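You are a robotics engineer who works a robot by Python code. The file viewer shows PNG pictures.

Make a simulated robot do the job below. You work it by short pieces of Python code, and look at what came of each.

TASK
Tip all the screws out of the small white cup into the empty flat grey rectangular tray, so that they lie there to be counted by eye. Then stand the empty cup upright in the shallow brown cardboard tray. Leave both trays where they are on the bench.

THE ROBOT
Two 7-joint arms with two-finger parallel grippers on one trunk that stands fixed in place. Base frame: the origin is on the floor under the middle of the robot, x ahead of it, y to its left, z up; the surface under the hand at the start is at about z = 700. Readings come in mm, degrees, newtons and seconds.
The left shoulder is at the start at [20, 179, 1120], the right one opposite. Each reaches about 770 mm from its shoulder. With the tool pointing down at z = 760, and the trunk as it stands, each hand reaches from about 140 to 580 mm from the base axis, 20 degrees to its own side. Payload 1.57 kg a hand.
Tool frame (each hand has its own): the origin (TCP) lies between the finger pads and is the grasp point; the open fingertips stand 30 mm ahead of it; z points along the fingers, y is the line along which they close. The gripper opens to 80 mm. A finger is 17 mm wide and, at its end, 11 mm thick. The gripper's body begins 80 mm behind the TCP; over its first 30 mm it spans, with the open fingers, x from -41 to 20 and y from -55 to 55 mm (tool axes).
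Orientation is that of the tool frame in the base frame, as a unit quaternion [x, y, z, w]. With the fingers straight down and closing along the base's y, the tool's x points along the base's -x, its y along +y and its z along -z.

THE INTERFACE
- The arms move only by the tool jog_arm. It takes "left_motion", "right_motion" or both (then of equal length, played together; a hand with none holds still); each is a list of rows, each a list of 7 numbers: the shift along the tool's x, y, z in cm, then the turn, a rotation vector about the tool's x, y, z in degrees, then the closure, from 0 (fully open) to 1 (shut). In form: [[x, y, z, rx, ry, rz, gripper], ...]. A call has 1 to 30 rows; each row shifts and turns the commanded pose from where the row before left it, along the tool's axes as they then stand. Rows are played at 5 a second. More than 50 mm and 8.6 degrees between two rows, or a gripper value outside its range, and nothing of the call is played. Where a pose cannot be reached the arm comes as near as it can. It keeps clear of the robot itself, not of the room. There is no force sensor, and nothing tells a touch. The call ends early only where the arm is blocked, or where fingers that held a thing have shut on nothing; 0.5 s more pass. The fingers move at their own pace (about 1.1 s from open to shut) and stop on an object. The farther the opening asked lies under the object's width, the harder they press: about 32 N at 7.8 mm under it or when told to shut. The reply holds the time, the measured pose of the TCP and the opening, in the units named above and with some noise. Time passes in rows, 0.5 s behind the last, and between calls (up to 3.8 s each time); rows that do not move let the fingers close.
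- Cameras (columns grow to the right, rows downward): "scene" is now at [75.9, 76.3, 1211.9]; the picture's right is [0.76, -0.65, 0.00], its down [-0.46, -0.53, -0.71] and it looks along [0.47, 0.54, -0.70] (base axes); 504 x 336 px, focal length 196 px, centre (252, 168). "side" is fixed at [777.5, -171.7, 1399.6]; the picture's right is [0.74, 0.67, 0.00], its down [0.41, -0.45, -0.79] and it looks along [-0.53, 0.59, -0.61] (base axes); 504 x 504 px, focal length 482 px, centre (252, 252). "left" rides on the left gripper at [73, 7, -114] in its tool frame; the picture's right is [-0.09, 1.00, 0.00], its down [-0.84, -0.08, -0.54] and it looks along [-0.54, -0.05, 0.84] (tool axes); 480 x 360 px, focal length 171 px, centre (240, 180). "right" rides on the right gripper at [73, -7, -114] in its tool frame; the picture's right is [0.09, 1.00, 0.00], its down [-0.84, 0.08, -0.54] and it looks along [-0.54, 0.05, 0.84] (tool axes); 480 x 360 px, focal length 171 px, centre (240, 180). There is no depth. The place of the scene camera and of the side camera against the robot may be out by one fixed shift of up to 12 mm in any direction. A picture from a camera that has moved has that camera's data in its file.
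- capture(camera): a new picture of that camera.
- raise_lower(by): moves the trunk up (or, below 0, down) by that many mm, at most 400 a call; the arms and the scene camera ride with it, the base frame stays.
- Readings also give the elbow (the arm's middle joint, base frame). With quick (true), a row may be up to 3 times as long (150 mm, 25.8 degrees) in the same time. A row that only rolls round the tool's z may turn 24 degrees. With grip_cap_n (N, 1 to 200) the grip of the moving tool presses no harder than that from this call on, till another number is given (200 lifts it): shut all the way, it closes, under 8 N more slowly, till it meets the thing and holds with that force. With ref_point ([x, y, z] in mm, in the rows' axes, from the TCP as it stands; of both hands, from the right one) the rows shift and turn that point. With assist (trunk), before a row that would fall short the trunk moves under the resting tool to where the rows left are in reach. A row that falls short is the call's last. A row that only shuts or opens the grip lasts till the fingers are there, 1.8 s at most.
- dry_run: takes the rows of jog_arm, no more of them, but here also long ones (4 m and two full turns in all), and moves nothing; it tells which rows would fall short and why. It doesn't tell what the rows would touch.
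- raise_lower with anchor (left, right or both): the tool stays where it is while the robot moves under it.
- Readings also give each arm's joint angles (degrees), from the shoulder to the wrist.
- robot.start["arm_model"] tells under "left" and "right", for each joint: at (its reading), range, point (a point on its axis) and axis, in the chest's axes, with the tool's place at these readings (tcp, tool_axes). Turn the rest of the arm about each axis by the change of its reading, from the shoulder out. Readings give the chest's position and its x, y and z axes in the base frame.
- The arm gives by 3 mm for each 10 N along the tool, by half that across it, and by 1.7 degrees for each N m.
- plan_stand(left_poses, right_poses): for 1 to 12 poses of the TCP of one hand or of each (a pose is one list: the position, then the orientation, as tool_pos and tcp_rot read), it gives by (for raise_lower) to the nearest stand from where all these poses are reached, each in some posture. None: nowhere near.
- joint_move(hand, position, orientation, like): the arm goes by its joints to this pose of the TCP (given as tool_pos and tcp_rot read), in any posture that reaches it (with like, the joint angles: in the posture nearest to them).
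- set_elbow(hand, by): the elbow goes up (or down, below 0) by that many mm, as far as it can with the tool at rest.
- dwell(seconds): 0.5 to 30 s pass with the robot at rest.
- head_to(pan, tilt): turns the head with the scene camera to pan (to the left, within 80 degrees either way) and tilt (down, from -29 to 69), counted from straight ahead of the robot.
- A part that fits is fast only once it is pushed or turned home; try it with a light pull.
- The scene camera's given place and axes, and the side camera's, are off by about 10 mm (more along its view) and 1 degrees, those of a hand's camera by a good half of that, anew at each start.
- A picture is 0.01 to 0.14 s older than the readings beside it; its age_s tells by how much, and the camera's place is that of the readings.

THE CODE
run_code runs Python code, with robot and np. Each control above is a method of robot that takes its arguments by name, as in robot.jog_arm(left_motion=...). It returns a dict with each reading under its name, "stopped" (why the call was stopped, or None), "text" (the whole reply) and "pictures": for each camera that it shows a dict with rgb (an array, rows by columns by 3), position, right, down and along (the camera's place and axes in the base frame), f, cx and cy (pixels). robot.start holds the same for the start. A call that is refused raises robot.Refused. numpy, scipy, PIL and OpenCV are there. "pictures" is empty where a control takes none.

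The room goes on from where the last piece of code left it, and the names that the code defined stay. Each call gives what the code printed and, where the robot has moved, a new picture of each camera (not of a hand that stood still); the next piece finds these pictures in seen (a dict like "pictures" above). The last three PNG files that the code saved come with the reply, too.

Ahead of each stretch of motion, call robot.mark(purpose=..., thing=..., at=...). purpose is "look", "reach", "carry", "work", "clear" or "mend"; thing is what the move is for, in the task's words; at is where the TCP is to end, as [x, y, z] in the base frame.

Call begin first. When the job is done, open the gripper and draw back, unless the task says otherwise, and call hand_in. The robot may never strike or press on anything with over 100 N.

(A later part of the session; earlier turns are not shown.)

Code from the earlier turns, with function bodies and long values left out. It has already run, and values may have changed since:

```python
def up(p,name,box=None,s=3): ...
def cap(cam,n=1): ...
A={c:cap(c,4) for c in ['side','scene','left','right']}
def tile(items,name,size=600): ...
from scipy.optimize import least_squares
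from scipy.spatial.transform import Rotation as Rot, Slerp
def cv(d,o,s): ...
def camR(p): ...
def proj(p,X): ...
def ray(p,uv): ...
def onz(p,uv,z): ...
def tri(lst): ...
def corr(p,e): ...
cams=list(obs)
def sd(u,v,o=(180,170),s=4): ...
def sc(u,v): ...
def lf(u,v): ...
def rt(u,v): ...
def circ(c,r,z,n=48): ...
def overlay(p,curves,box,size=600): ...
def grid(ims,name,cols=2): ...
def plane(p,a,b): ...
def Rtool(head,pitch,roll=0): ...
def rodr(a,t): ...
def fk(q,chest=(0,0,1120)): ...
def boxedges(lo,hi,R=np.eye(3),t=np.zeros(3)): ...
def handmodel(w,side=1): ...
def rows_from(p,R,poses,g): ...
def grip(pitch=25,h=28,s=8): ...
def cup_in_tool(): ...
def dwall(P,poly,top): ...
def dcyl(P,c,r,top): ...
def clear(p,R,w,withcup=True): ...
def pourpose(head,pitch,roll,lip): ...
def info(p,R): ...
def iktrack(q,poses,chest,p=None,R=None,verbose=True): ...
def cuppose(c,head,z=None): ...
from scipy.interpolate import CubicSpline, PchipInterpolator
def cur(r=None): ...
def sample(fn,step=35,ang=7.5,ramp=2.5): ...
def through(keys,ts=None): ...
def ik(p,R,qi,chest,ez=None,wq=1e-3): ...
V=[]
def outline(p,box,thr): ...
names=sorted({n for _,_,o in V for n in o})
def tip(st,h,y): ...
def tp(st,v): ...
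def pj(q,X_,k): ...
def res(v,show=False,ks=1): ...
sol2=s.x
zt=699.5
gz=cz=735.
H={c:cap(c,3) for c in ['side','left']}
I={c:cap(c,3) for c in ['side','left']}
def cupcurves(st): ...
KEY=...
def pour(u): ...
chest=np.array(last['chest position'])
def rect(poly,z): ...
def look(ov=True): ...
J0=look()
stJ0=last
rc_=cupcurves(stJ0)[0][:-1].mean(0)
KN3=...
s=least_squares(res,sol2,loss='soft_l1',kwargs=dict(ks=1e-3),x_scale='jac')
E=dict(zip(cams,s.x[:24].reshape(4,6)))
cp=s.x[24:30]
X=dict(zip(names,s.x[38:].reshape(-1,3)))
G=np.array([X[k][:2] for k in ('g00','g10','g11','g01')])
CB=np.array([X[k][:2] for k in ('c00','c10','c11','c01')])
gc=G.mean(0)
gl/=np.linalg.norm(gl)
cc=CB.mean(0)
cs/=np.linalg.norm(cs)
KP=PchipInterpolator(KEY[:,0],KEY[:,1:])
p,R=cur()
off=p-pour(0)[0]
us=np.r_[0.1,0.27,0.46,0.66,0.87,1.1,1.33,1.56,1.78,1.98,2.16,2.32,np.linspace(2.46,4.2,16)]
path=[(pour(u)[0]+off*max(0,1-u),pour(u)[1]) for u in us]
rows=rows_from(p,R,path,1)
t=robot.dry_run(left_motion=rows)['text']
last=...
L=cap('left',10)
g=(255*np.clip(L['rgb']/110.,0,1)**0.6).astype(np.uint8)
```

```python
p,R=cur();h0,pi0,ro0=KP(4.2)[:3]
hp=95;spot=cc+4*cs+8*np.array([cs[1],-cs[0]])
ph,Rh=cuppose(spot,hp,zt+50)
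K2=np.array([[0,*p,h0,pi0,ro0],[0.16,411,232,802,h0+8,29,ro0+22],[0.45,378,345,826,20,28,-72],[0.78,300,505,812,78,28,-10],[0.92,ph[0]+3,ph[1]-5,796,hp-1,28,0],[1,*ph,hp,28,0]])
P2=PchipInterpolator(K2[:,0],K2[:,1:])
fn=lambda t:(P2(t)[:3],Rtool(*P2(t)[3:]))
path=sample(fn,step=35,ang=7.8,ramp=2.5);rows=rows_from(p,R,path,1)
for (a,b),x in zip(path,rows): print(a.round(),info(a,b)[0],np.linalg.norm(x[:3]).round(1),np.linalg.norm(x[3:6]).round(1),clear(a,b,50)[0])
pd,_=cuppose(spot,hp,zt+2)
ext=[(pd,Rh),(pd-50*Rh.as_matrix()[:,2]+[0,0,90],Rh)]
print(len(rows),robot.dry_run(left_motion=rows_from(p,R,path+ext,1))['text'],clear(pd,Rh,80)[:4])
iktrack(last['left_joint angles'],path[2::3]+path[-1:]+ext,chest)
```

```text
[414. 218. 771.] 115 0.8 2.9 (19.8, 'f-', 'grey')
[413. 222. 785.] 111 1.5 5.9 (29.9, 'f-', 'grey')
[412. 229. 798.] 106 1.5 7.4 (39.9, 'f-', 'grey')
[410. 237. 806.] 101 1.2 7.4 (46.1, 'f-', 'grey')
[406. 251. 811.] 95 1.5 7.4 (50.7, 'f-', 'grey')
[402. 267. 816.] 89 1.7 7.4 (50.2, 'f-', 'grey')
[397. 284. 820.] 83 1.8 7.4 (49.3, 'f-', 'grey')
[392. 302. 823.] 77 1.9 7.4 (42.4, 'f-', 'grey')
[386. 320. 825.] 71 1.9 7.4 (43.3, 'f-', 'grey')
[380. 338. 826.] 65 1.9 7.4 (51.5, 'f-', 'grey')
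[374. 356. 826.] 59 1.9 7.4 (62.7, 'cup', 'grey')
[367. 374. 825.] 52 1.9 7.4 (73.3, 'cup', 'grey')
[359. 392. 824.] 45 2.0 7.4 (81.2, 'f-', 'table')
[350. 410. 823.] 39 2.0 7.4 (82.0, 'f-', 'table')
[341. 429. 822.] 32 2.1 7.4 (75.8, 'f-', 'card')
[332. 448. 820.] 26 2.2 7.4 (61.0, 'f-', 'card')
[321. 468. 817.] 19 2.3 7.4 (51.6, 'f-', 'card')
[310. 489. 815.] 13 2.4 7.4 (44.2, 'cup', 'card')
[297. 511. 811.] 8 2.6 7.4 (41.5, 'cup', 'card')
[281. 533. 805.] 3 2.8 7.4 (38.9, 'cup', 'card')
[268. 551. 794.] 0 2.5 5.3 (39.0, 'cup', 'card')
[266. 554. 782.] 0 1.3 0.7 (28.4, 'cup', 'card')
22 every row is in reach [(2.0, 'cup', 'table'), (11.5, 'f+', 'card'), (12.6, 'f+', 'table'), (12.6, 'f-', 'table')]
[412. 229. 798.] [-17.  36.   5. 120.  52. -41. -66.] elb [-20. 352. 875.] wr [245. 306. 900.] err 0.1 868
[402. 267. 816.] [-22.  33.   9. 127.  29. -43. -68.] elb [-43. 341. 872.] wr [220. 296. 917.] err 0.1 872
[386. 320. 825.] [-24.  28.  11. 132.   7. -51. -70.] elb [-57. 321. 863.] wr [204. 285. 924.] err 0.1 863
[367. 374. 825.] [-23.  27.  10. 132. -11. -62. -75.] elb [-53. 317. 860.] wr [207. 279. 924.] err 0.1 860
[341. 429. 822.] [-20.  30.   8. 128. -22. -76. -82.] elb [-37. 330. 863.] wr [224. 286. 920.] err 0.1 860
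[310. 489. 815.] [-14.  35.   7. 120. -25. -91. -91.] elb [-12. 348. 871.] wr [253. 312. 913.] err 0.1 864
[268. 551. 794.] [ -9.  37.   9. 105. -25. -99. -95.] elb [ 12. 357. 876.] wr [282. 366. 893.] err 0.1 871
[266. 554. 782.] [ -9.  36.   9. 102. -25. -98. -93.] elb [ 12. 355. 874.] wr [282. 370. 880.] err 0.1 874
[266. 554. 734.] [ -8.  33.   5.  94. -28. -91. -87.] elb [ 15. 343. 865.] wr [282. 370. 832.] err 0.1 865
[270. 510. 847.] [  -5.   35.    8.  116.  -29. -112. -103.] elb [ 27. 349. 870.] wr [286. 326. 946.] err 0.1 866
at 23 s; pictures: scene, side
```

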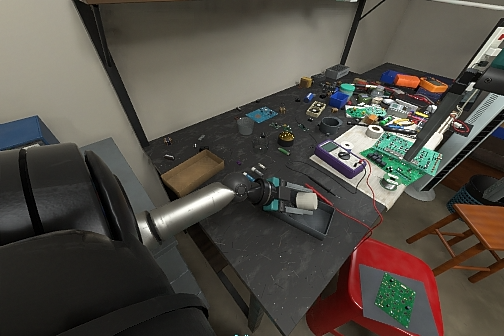

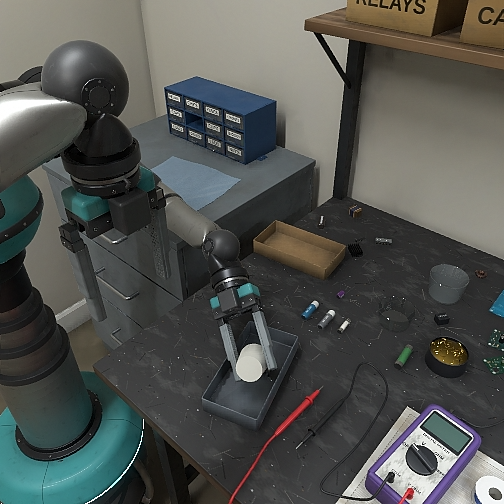

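```python
robot.mark(purpose='carry',thing='empty small white cup, to the cardboard tray',at=[float(x) for x in pd])
last=robot.jog_arm(left_motion=rows);print(last['text']);print(ph,info(*cur()))
J2={c:cap(c,4) for c in cams};stJ2=last
cv_=cupcurves(last)+[rect(CB,cz),rect(CB,zt+2)]
overlay(corr(J2['left'],E['left']),cv_,(0,0,480,360),1440).save('a.png')
grid([overlay(corr(J2['side'],E['side']),[],(195,315,305,430),800),overlay(corr(J2['right'],E['right']),[],(270,68,362,160),800),overlay(corr(J2['scene'],E['scene']),[],(255,170,340,250),800),overlay(corr(J2['side'],E['side']),cv_,(240,170,360,290),800)],'b.png')
```

```text
clock: 28.0
left_tool_pos: [264.1, 553.8, 781.2]
left_tcp_rot: [0.578, 0.632, 0.348, -0.381]
left_gripper_width: 49.5
left_joint angles: [-8.9, 34.9, 9.3, 102.1, -26.8, -97.1, -93.4]
left_elbow: [10.2, 350.8, 871.7]
right_tool_pos: [399.3, 35.7, 1056.1]
right_tcp_rot: [0.0, 1.0, 0.001, 0.0]
right_gripper_width: 79.8
right_joint angles: [98.4, 8.6, -70.2, 81.0, -84.6, 112.0, -105.1]
right_elbow: [305.6, -198.8, 1162.2]
left joints allow a turn about the tool's z of: [120.0, -270.0]
trunk travel left (down, up): [-163.0, 407.0]
chest position: [-0.7, 0.6, 1110.2]
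chest axes: [[1.0, 0.0, -0.0001], [0.0, 1.0, 0.0], [0.0001, 0.0, 1.0]]
head pan, tilt: [49.2, 44.7]
[265.81041641 554.43438612 781.7       ] (0, -72)
at 28 s; pictures: scene, left, side, a.png, b.png
```

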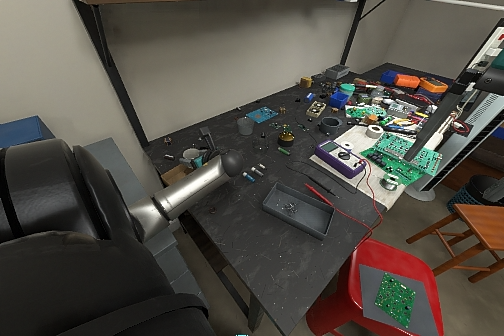

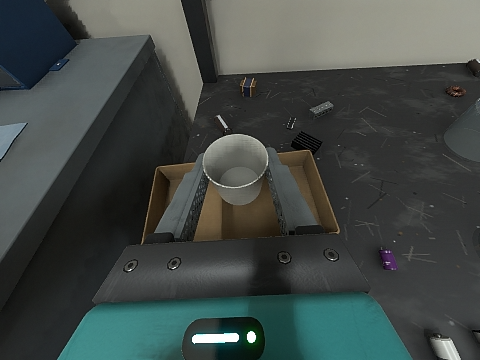

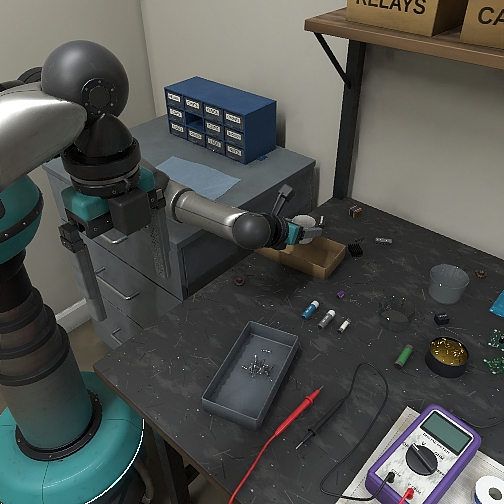

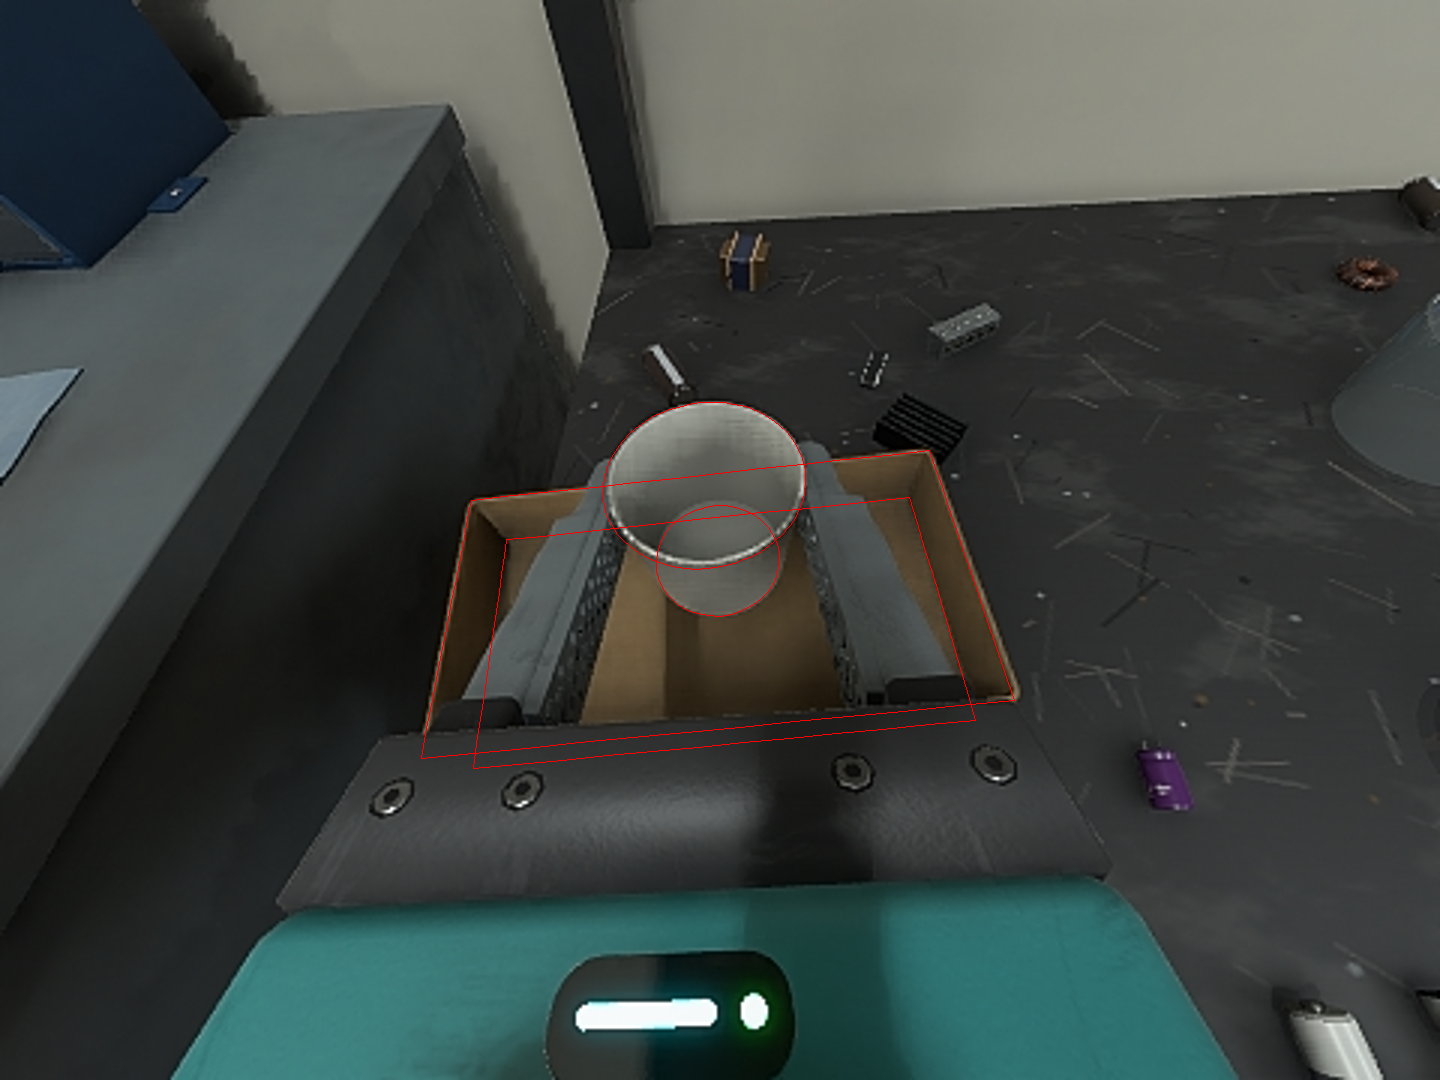

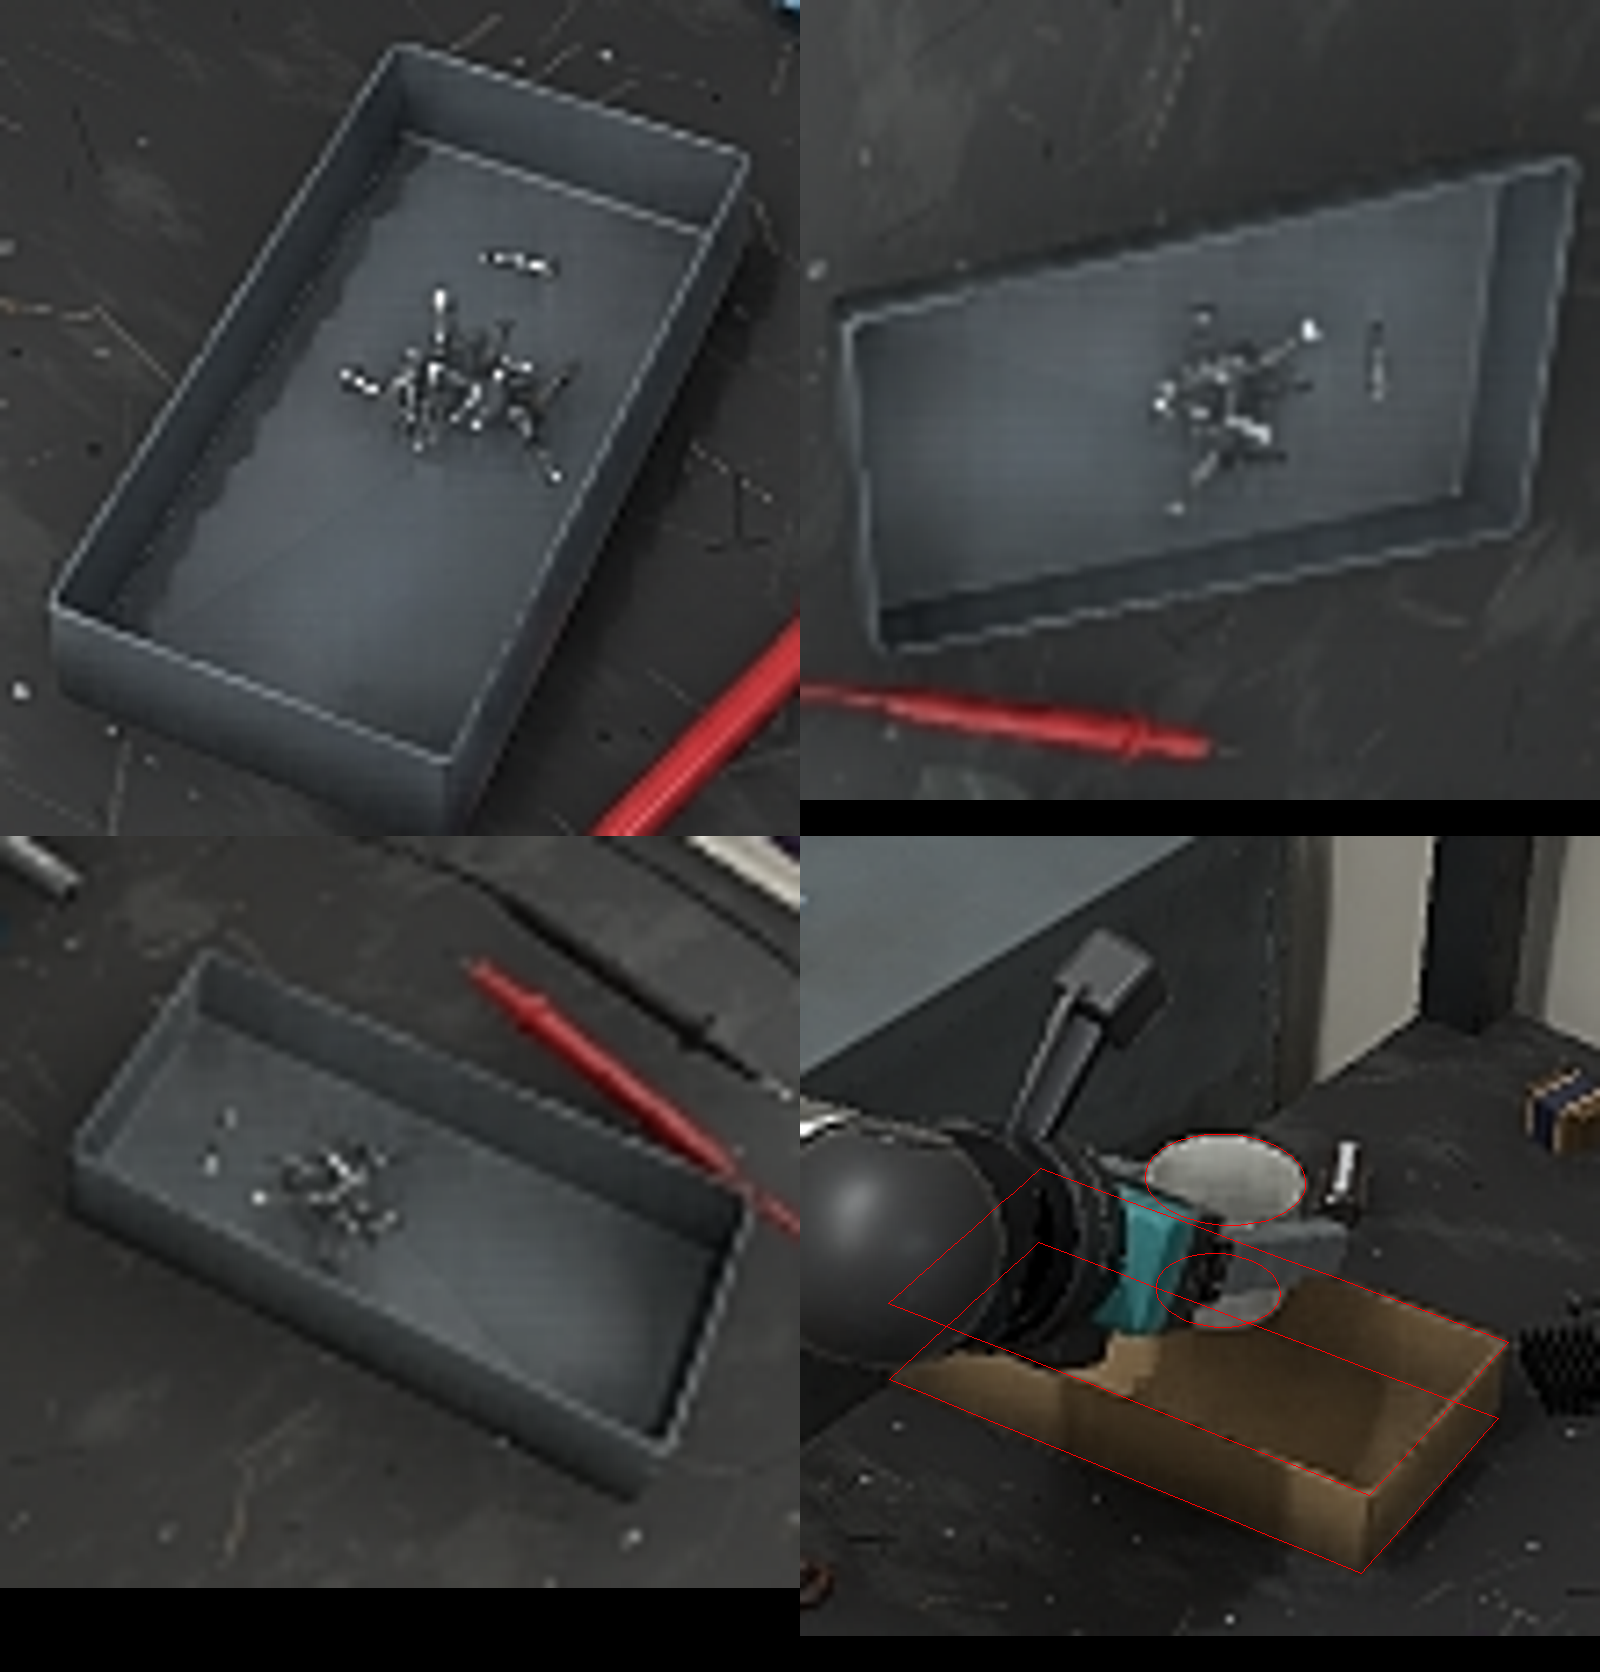

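```python
p,R=cur();pd=np.array([p[0],554.5,733.6])
fr=np.array([.14,.38,.62,.81,.93,.985,1])
sl=Slerp([0,1],Rot.concatenate([R,Rh]))
rows=rows_from(p,R,[(p+(pd-p)*f,sl(f)) for f in fr],1)
robot.mark(purpose='carry',thing='empty small white cup, into the cardboard tray',at=[float(x) for x in pd])
last=robot.jog_arm(left_motion=rows);print(last['text']);print(info(*cur()))
J3={c:cap(c,4) for c in cams};stJ3=last
cv_=cupcurves(last)+[rect(CB,cz),rect(CB,zt+2)]
overlay(corr(J3['left'],E['left']),cv_,(90,90,390,270),1500).save('a.png')
grid([overlay(corr(J3['side'],E['side']),[],(240,190,360,310),800),overlay(corr(J3['right'],E['right']),[],(360,0,480,130),800)],'b.png')
print(clear(*cur(),80)[:4])
```

```text
clock: 29.5
left_tool_pos: [264.9, 554.4, 736.6]
left_tcp_rot: [0.578, 0.631, 0.35, -0.381]
left_gripper_width: 49.5
left_joint angles: [-7.8, 32.6, 6.1, 93.5, -29.2, -90.9, -87.7]
left_elbow: [16.2, 336.6, 866.5]
right_tool_pos: [399.0, 35.5, 1056.2]
right_tcp_rot: [0.0, 1.0, 0.001, 0.0]
right_gripper_width: 79.8
right_joint angles: [98.4, 8.6, -70.2, 81.0, -84.6, 112.0, -105.1]
right_elbow: [307.0, -196.4, 1161.5]
left joints allow a turn about the tool's z of: [120.0, -300.0]
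trunk travel left (down, up): [-163.0, 407.0]
chest position: [-0.9, 0.4, 1110.2]
chest axes: [[1.0, 0.0, 0.0001], [0.0, 1.0, 0.0002], [-0.0001, -0.0002, 1.0]]
head pan, tilt: [49.2, 44.7]
(0, -98)
[(4.8, 'cup', 'table'), (14.1, 'f+', 'card'), (15.6, 'f-', 'card'), (15.6, 'f-', 'table')]
at 30 s; pictures: scene, left, side, a.png, b.png
```

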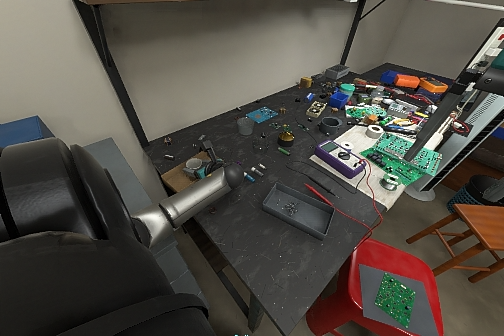

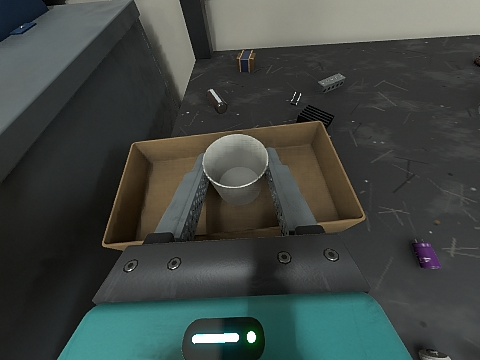

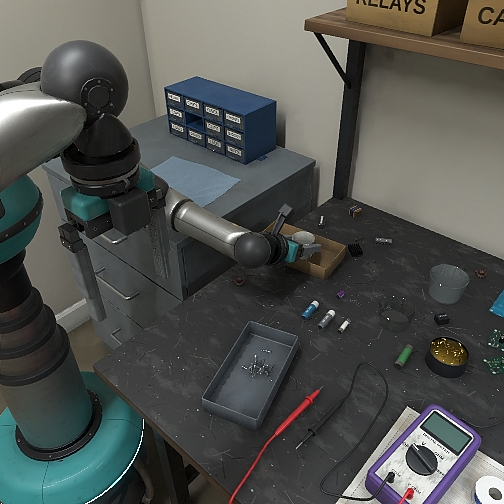

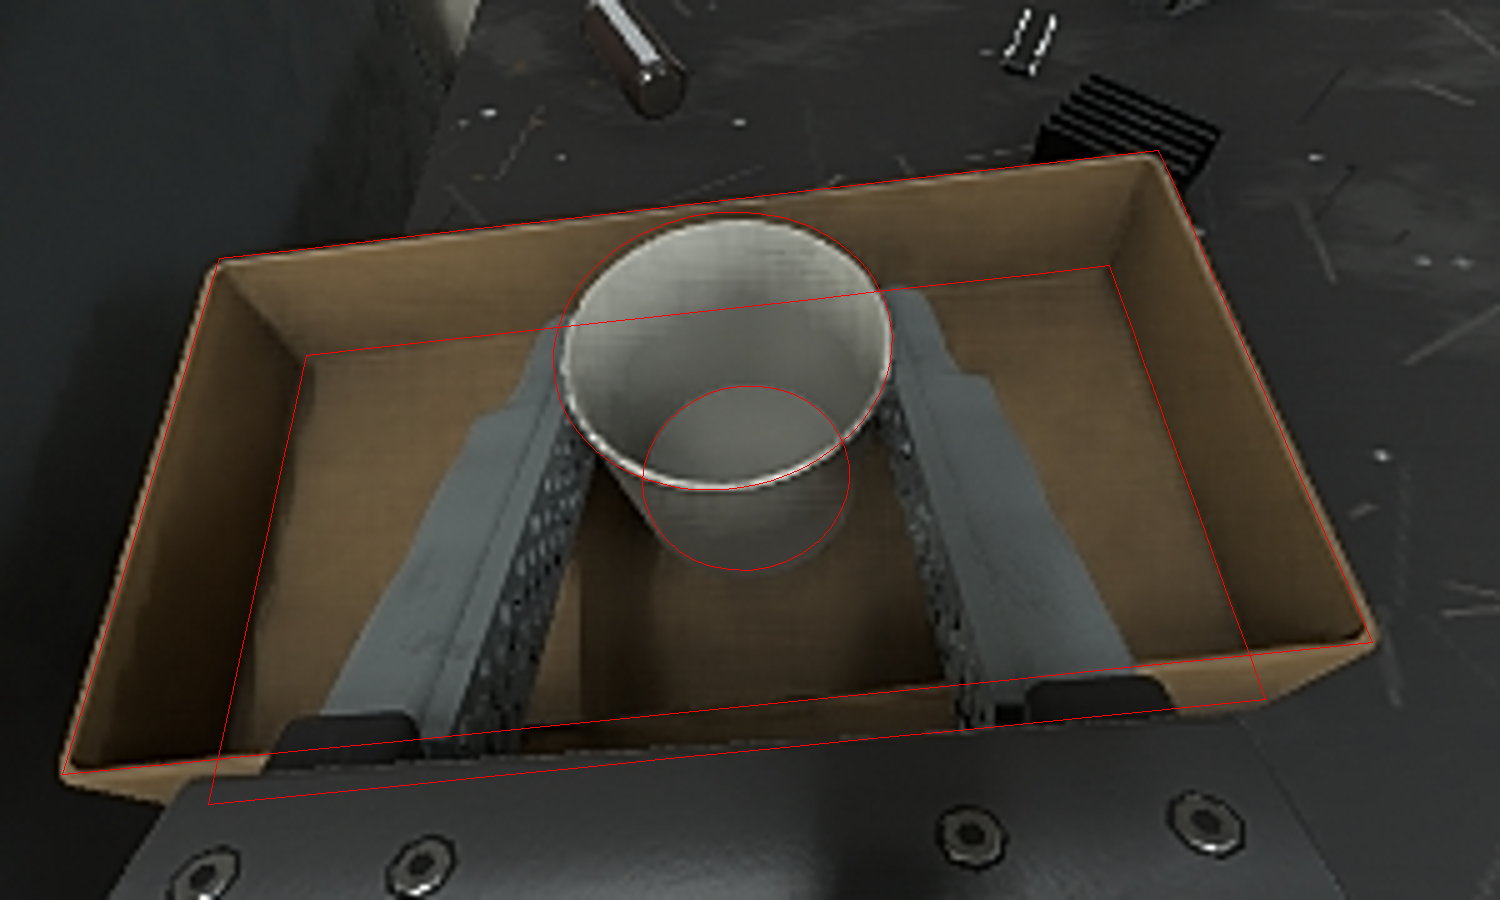

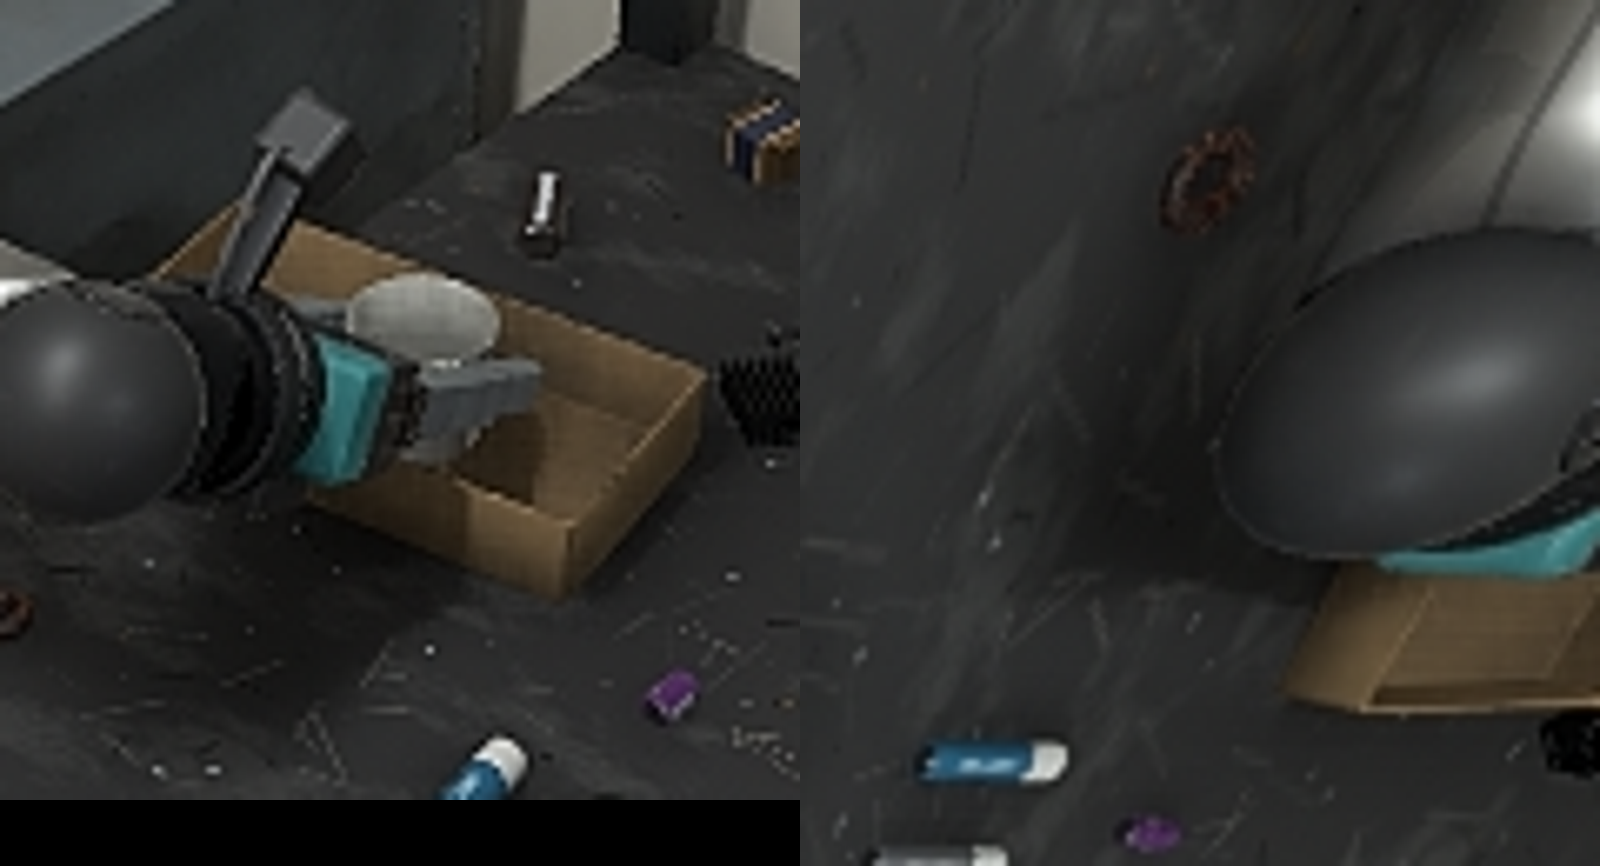

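```python
tile([(H['left'],(196,126,276,210)),(I['left'],(196,126,276,210)),(J2['left'],(196,126,276,210)),(J3['left'],(196,126,276,210))],'a.png',600)
for n,J in [('H',H),('J2',J2),('J3',J3)]:
    g=J['left']['rgb'].mean(2)
    print(n,g[130:139,233:241].mean(1).round(),g[183:192,230:238].mean(1).round())
    print(np.array(J['left']['position']))
q=corr(J3['left'],E['left'])
for uv,xy in [((90+314/5,90+362/5),CB[3]),((90+1106/5,90+270/5),CB[2])]:
    print([ (z,(onz(q,uv,z)[:2]-xy).round(1).tolist()) for z in (700,702,704,706)])
```

```text
H [ 51.  43.  40.  27. 161. 154. 143. 147. 137.] [ 41.  30.  22.  59. 198.  90.  68.  73.  71.]
[447.3 672.  851.3]
J2 [ 38.  38.  34.  22. 173. 150. 144. 145. 143.] [ 85.  84.  79.  75. 189.  94.  93.  97.  97.]
[276.4 487.8 899.7]
J3 [ 93.  62.  53.  42. 167. 155. 147. 147. 146.] [ 89.  87.  80. 101. 192.  63.  78.  79.  76.]
[277.4 487.3 854. ]
[(700, [1.2, -0.8]), (702, [2.8, -2.2]), (704, [4.3, -3.7]), (706, [5.9, -5.1])]
[(700, [-0.4, 0.1]), (702, [-1.2, -1.6]), (704, [-2.0, -3.4]), (706, [-2.8, -5.1])]
at 30 s; pictures: a.png
```

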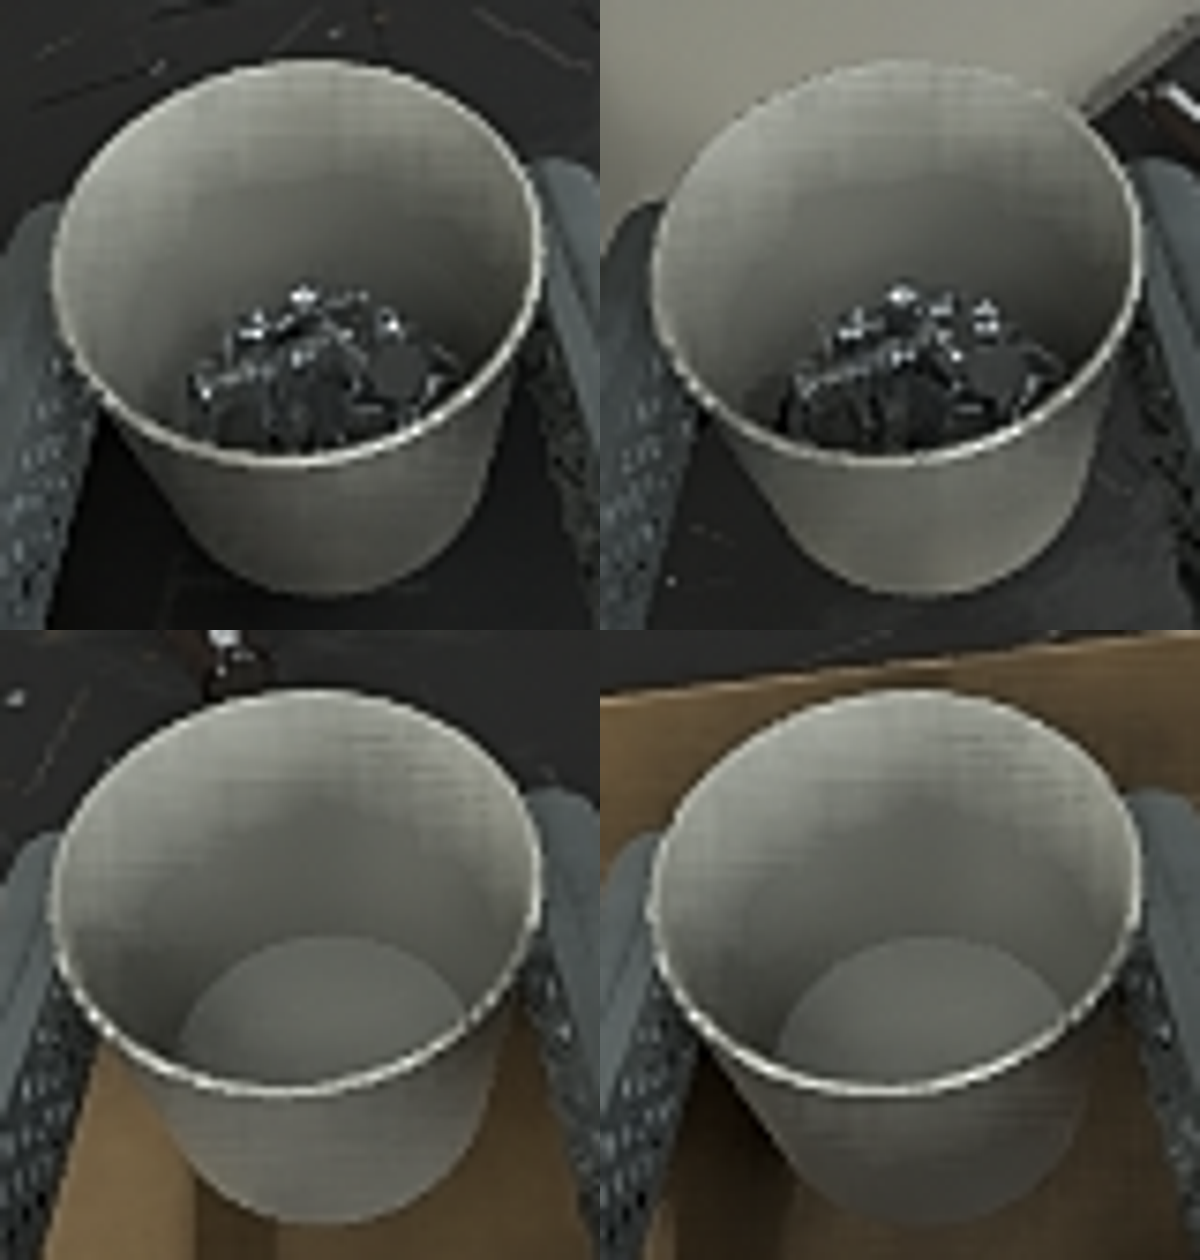

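```python
p,R=cur();p1=p-[0,0,2.3]
pe=p1+[4,-45,115];Re=Rtool(88,32)
ret=sample(through([(p1,R),(p1+[1.5,-16,50],R),(pe,Re)]),step=28)
rr=rows_from(p1,R,ret,0)
r1=rows_from(p,R,[(p1,R),(p1,R)],1)
t=robot.dry_run(left_motion=r1+rr)['text'];print(t,len(rr),[clear(a,b,80,False)[0] for a,b in ret])
if t=='every row is in reach':
    last=robot.jog_arm(left_motion=r1);print(last['left_tool_pos'],last['stopped'])
    if last['stopped'] is None:
        robot.mark(purpose='clear',thing='empty small white cup',at=[float(x) for x in pe])
        last=robot.jog_arm(left_motion=[[0,0,0,0,0,0,0]]+rr);print(last['text'])
    J4={c:cap(c,4) for c in cams}
    cv_=[rect(CB,cz),rect(G,gz)]
    overlay(corr(J4['left'],E['left']),cv_,(120,110,360,270),1400).save('a.png')
    up(J4['side'],'b.png',(180,170,504,460),4)
    df=np.abs(J4['side']['rgb'].astype(int)-A['side']['rgb']).max(2)
    up(np.clip(df*5,0,255).astype(np.uint8),'c.png',(80,170,504,504),3)
```

```text
every row is in reach 7 [(19.0, 'f+', 'card'), (31.8, 'f+', 'card'), (44.2, 'f+', 'card'), (58.5, 'f+', 'card'), (73.9, 'f+', 'card'), (85.8, 'f+', 'card'), (92.5, 'f+', 'card')]
[265.0, 554.5, 736.3] None
clock: 32.4
left_tool_pos: [268.0, 509.2, 848.9]
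left_tcp_rot: [0.629, 0.608, 0.347, -0.337]
left_gripper_width: 79.8
left_joint angles: [-10.3, 36.5, 12.8, 121.6, -20.7, -108.1, -105.3]
left_elbow: [7.8, 357.8, 879.3]
right_tool_pos: [398.7, 35.7, 1054.7]
right_tcp_rot: [0.0, 1.0, 0.001, 0.0]
right_gripper_width: 79.8
right_joint angles: [98.4, 8.6, -70.2, 81.0, -84.6, 112.0, -105.1]
right_elbow: [308.5, -197.2, 1161.0]
left joints allow a turn about the tool's z of: [110.0, -190.0]
trunk travel left (down, up): [-163.0, 407.0]
chest position: [0.8, -0.1, 1109.6]
chest axes: [[1.0, 0.0, 0.0], [0.0, 1.0, 0.0], [0.0, 0.0, 1.0]]
head pan, tilt: [49.2, 44.7]
at 32 s; pictures: scene, left, side, a.png, b.png, c.png
```

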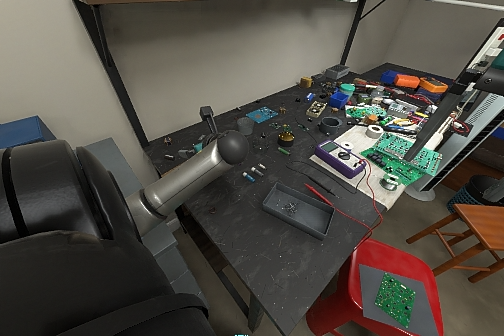

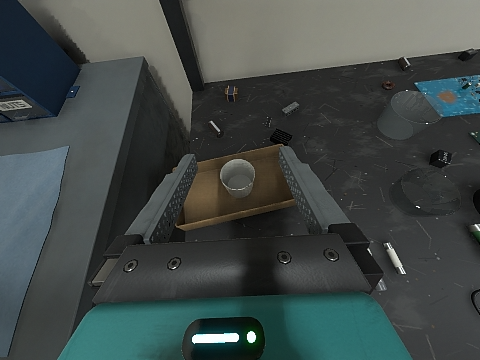

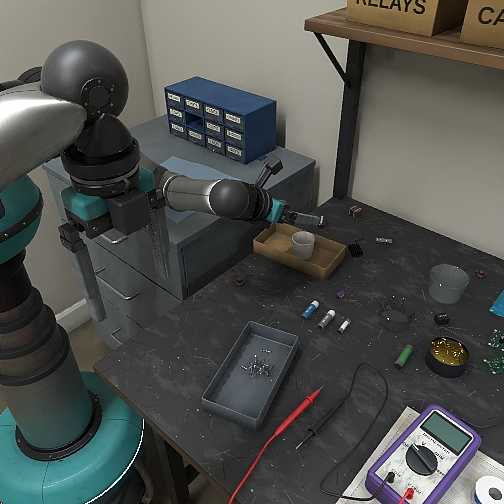

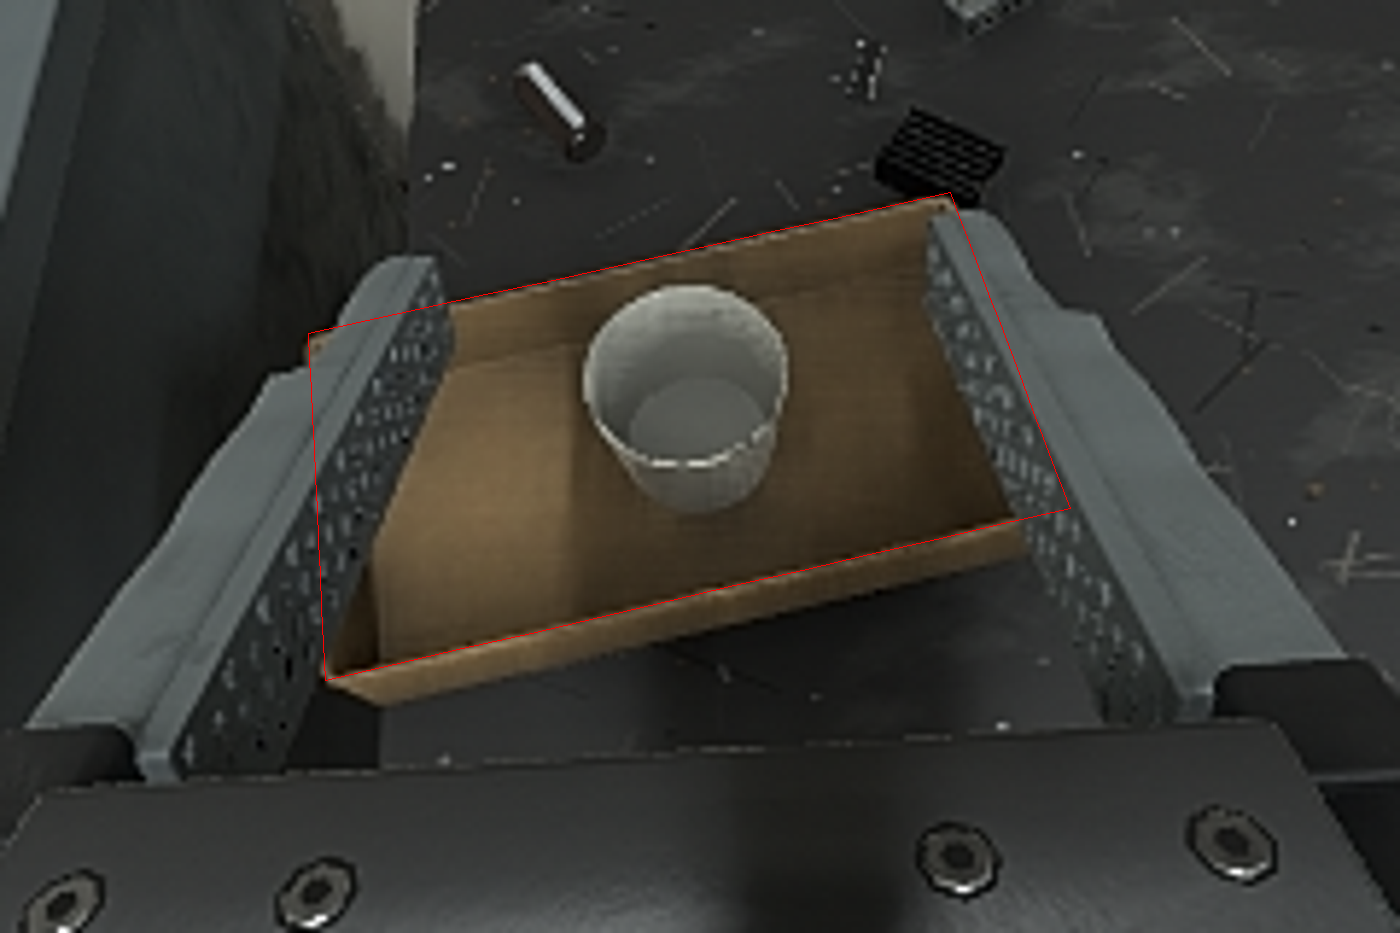

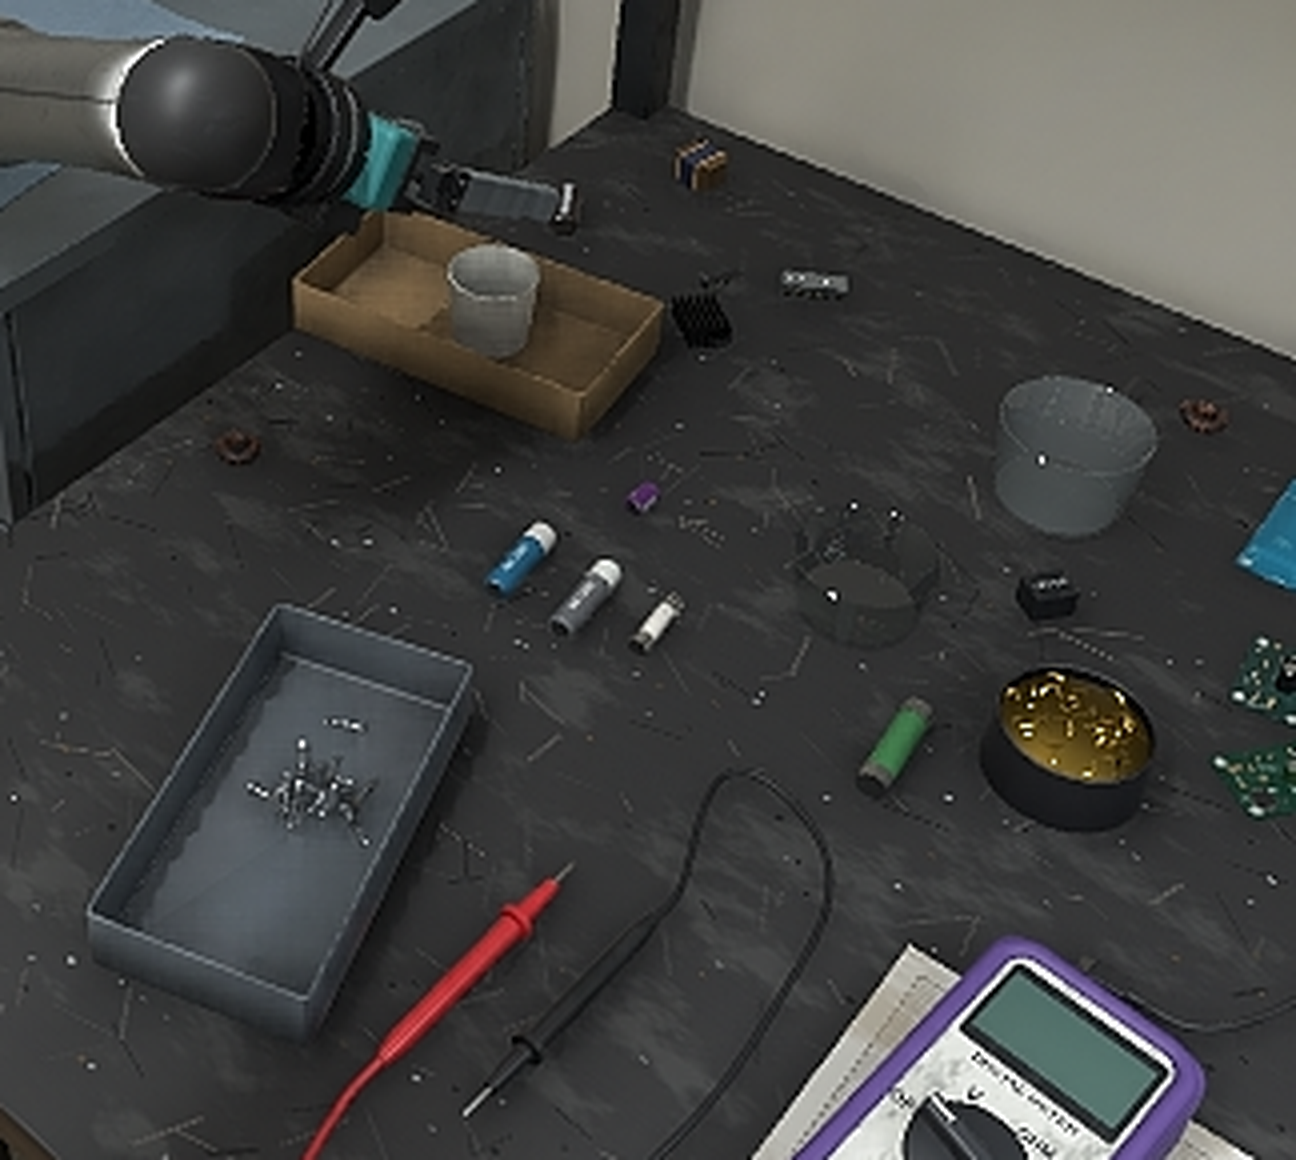

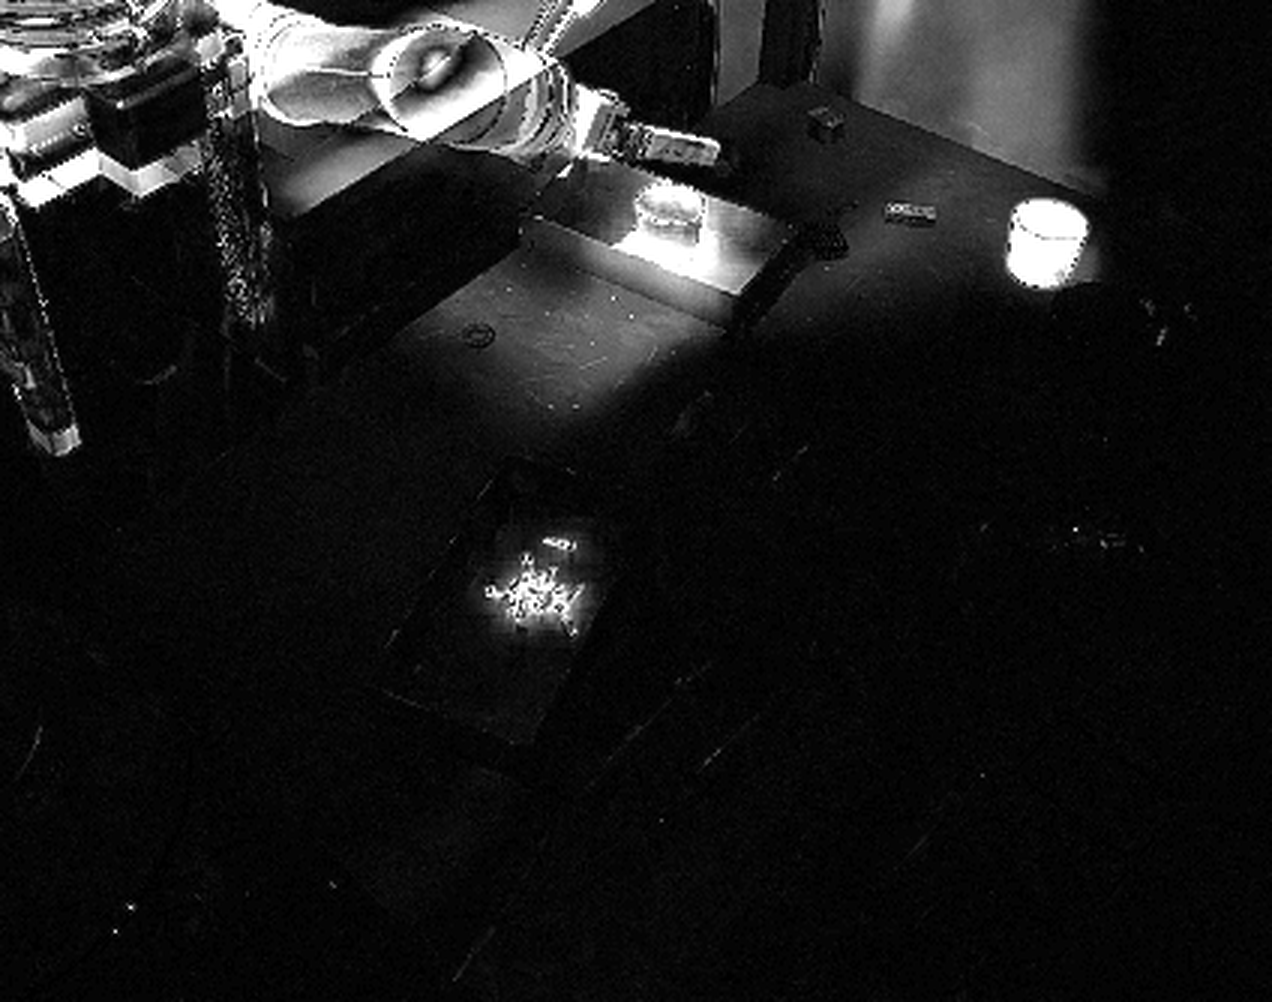

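Request:
hand_in()

```text
Handed in.
```

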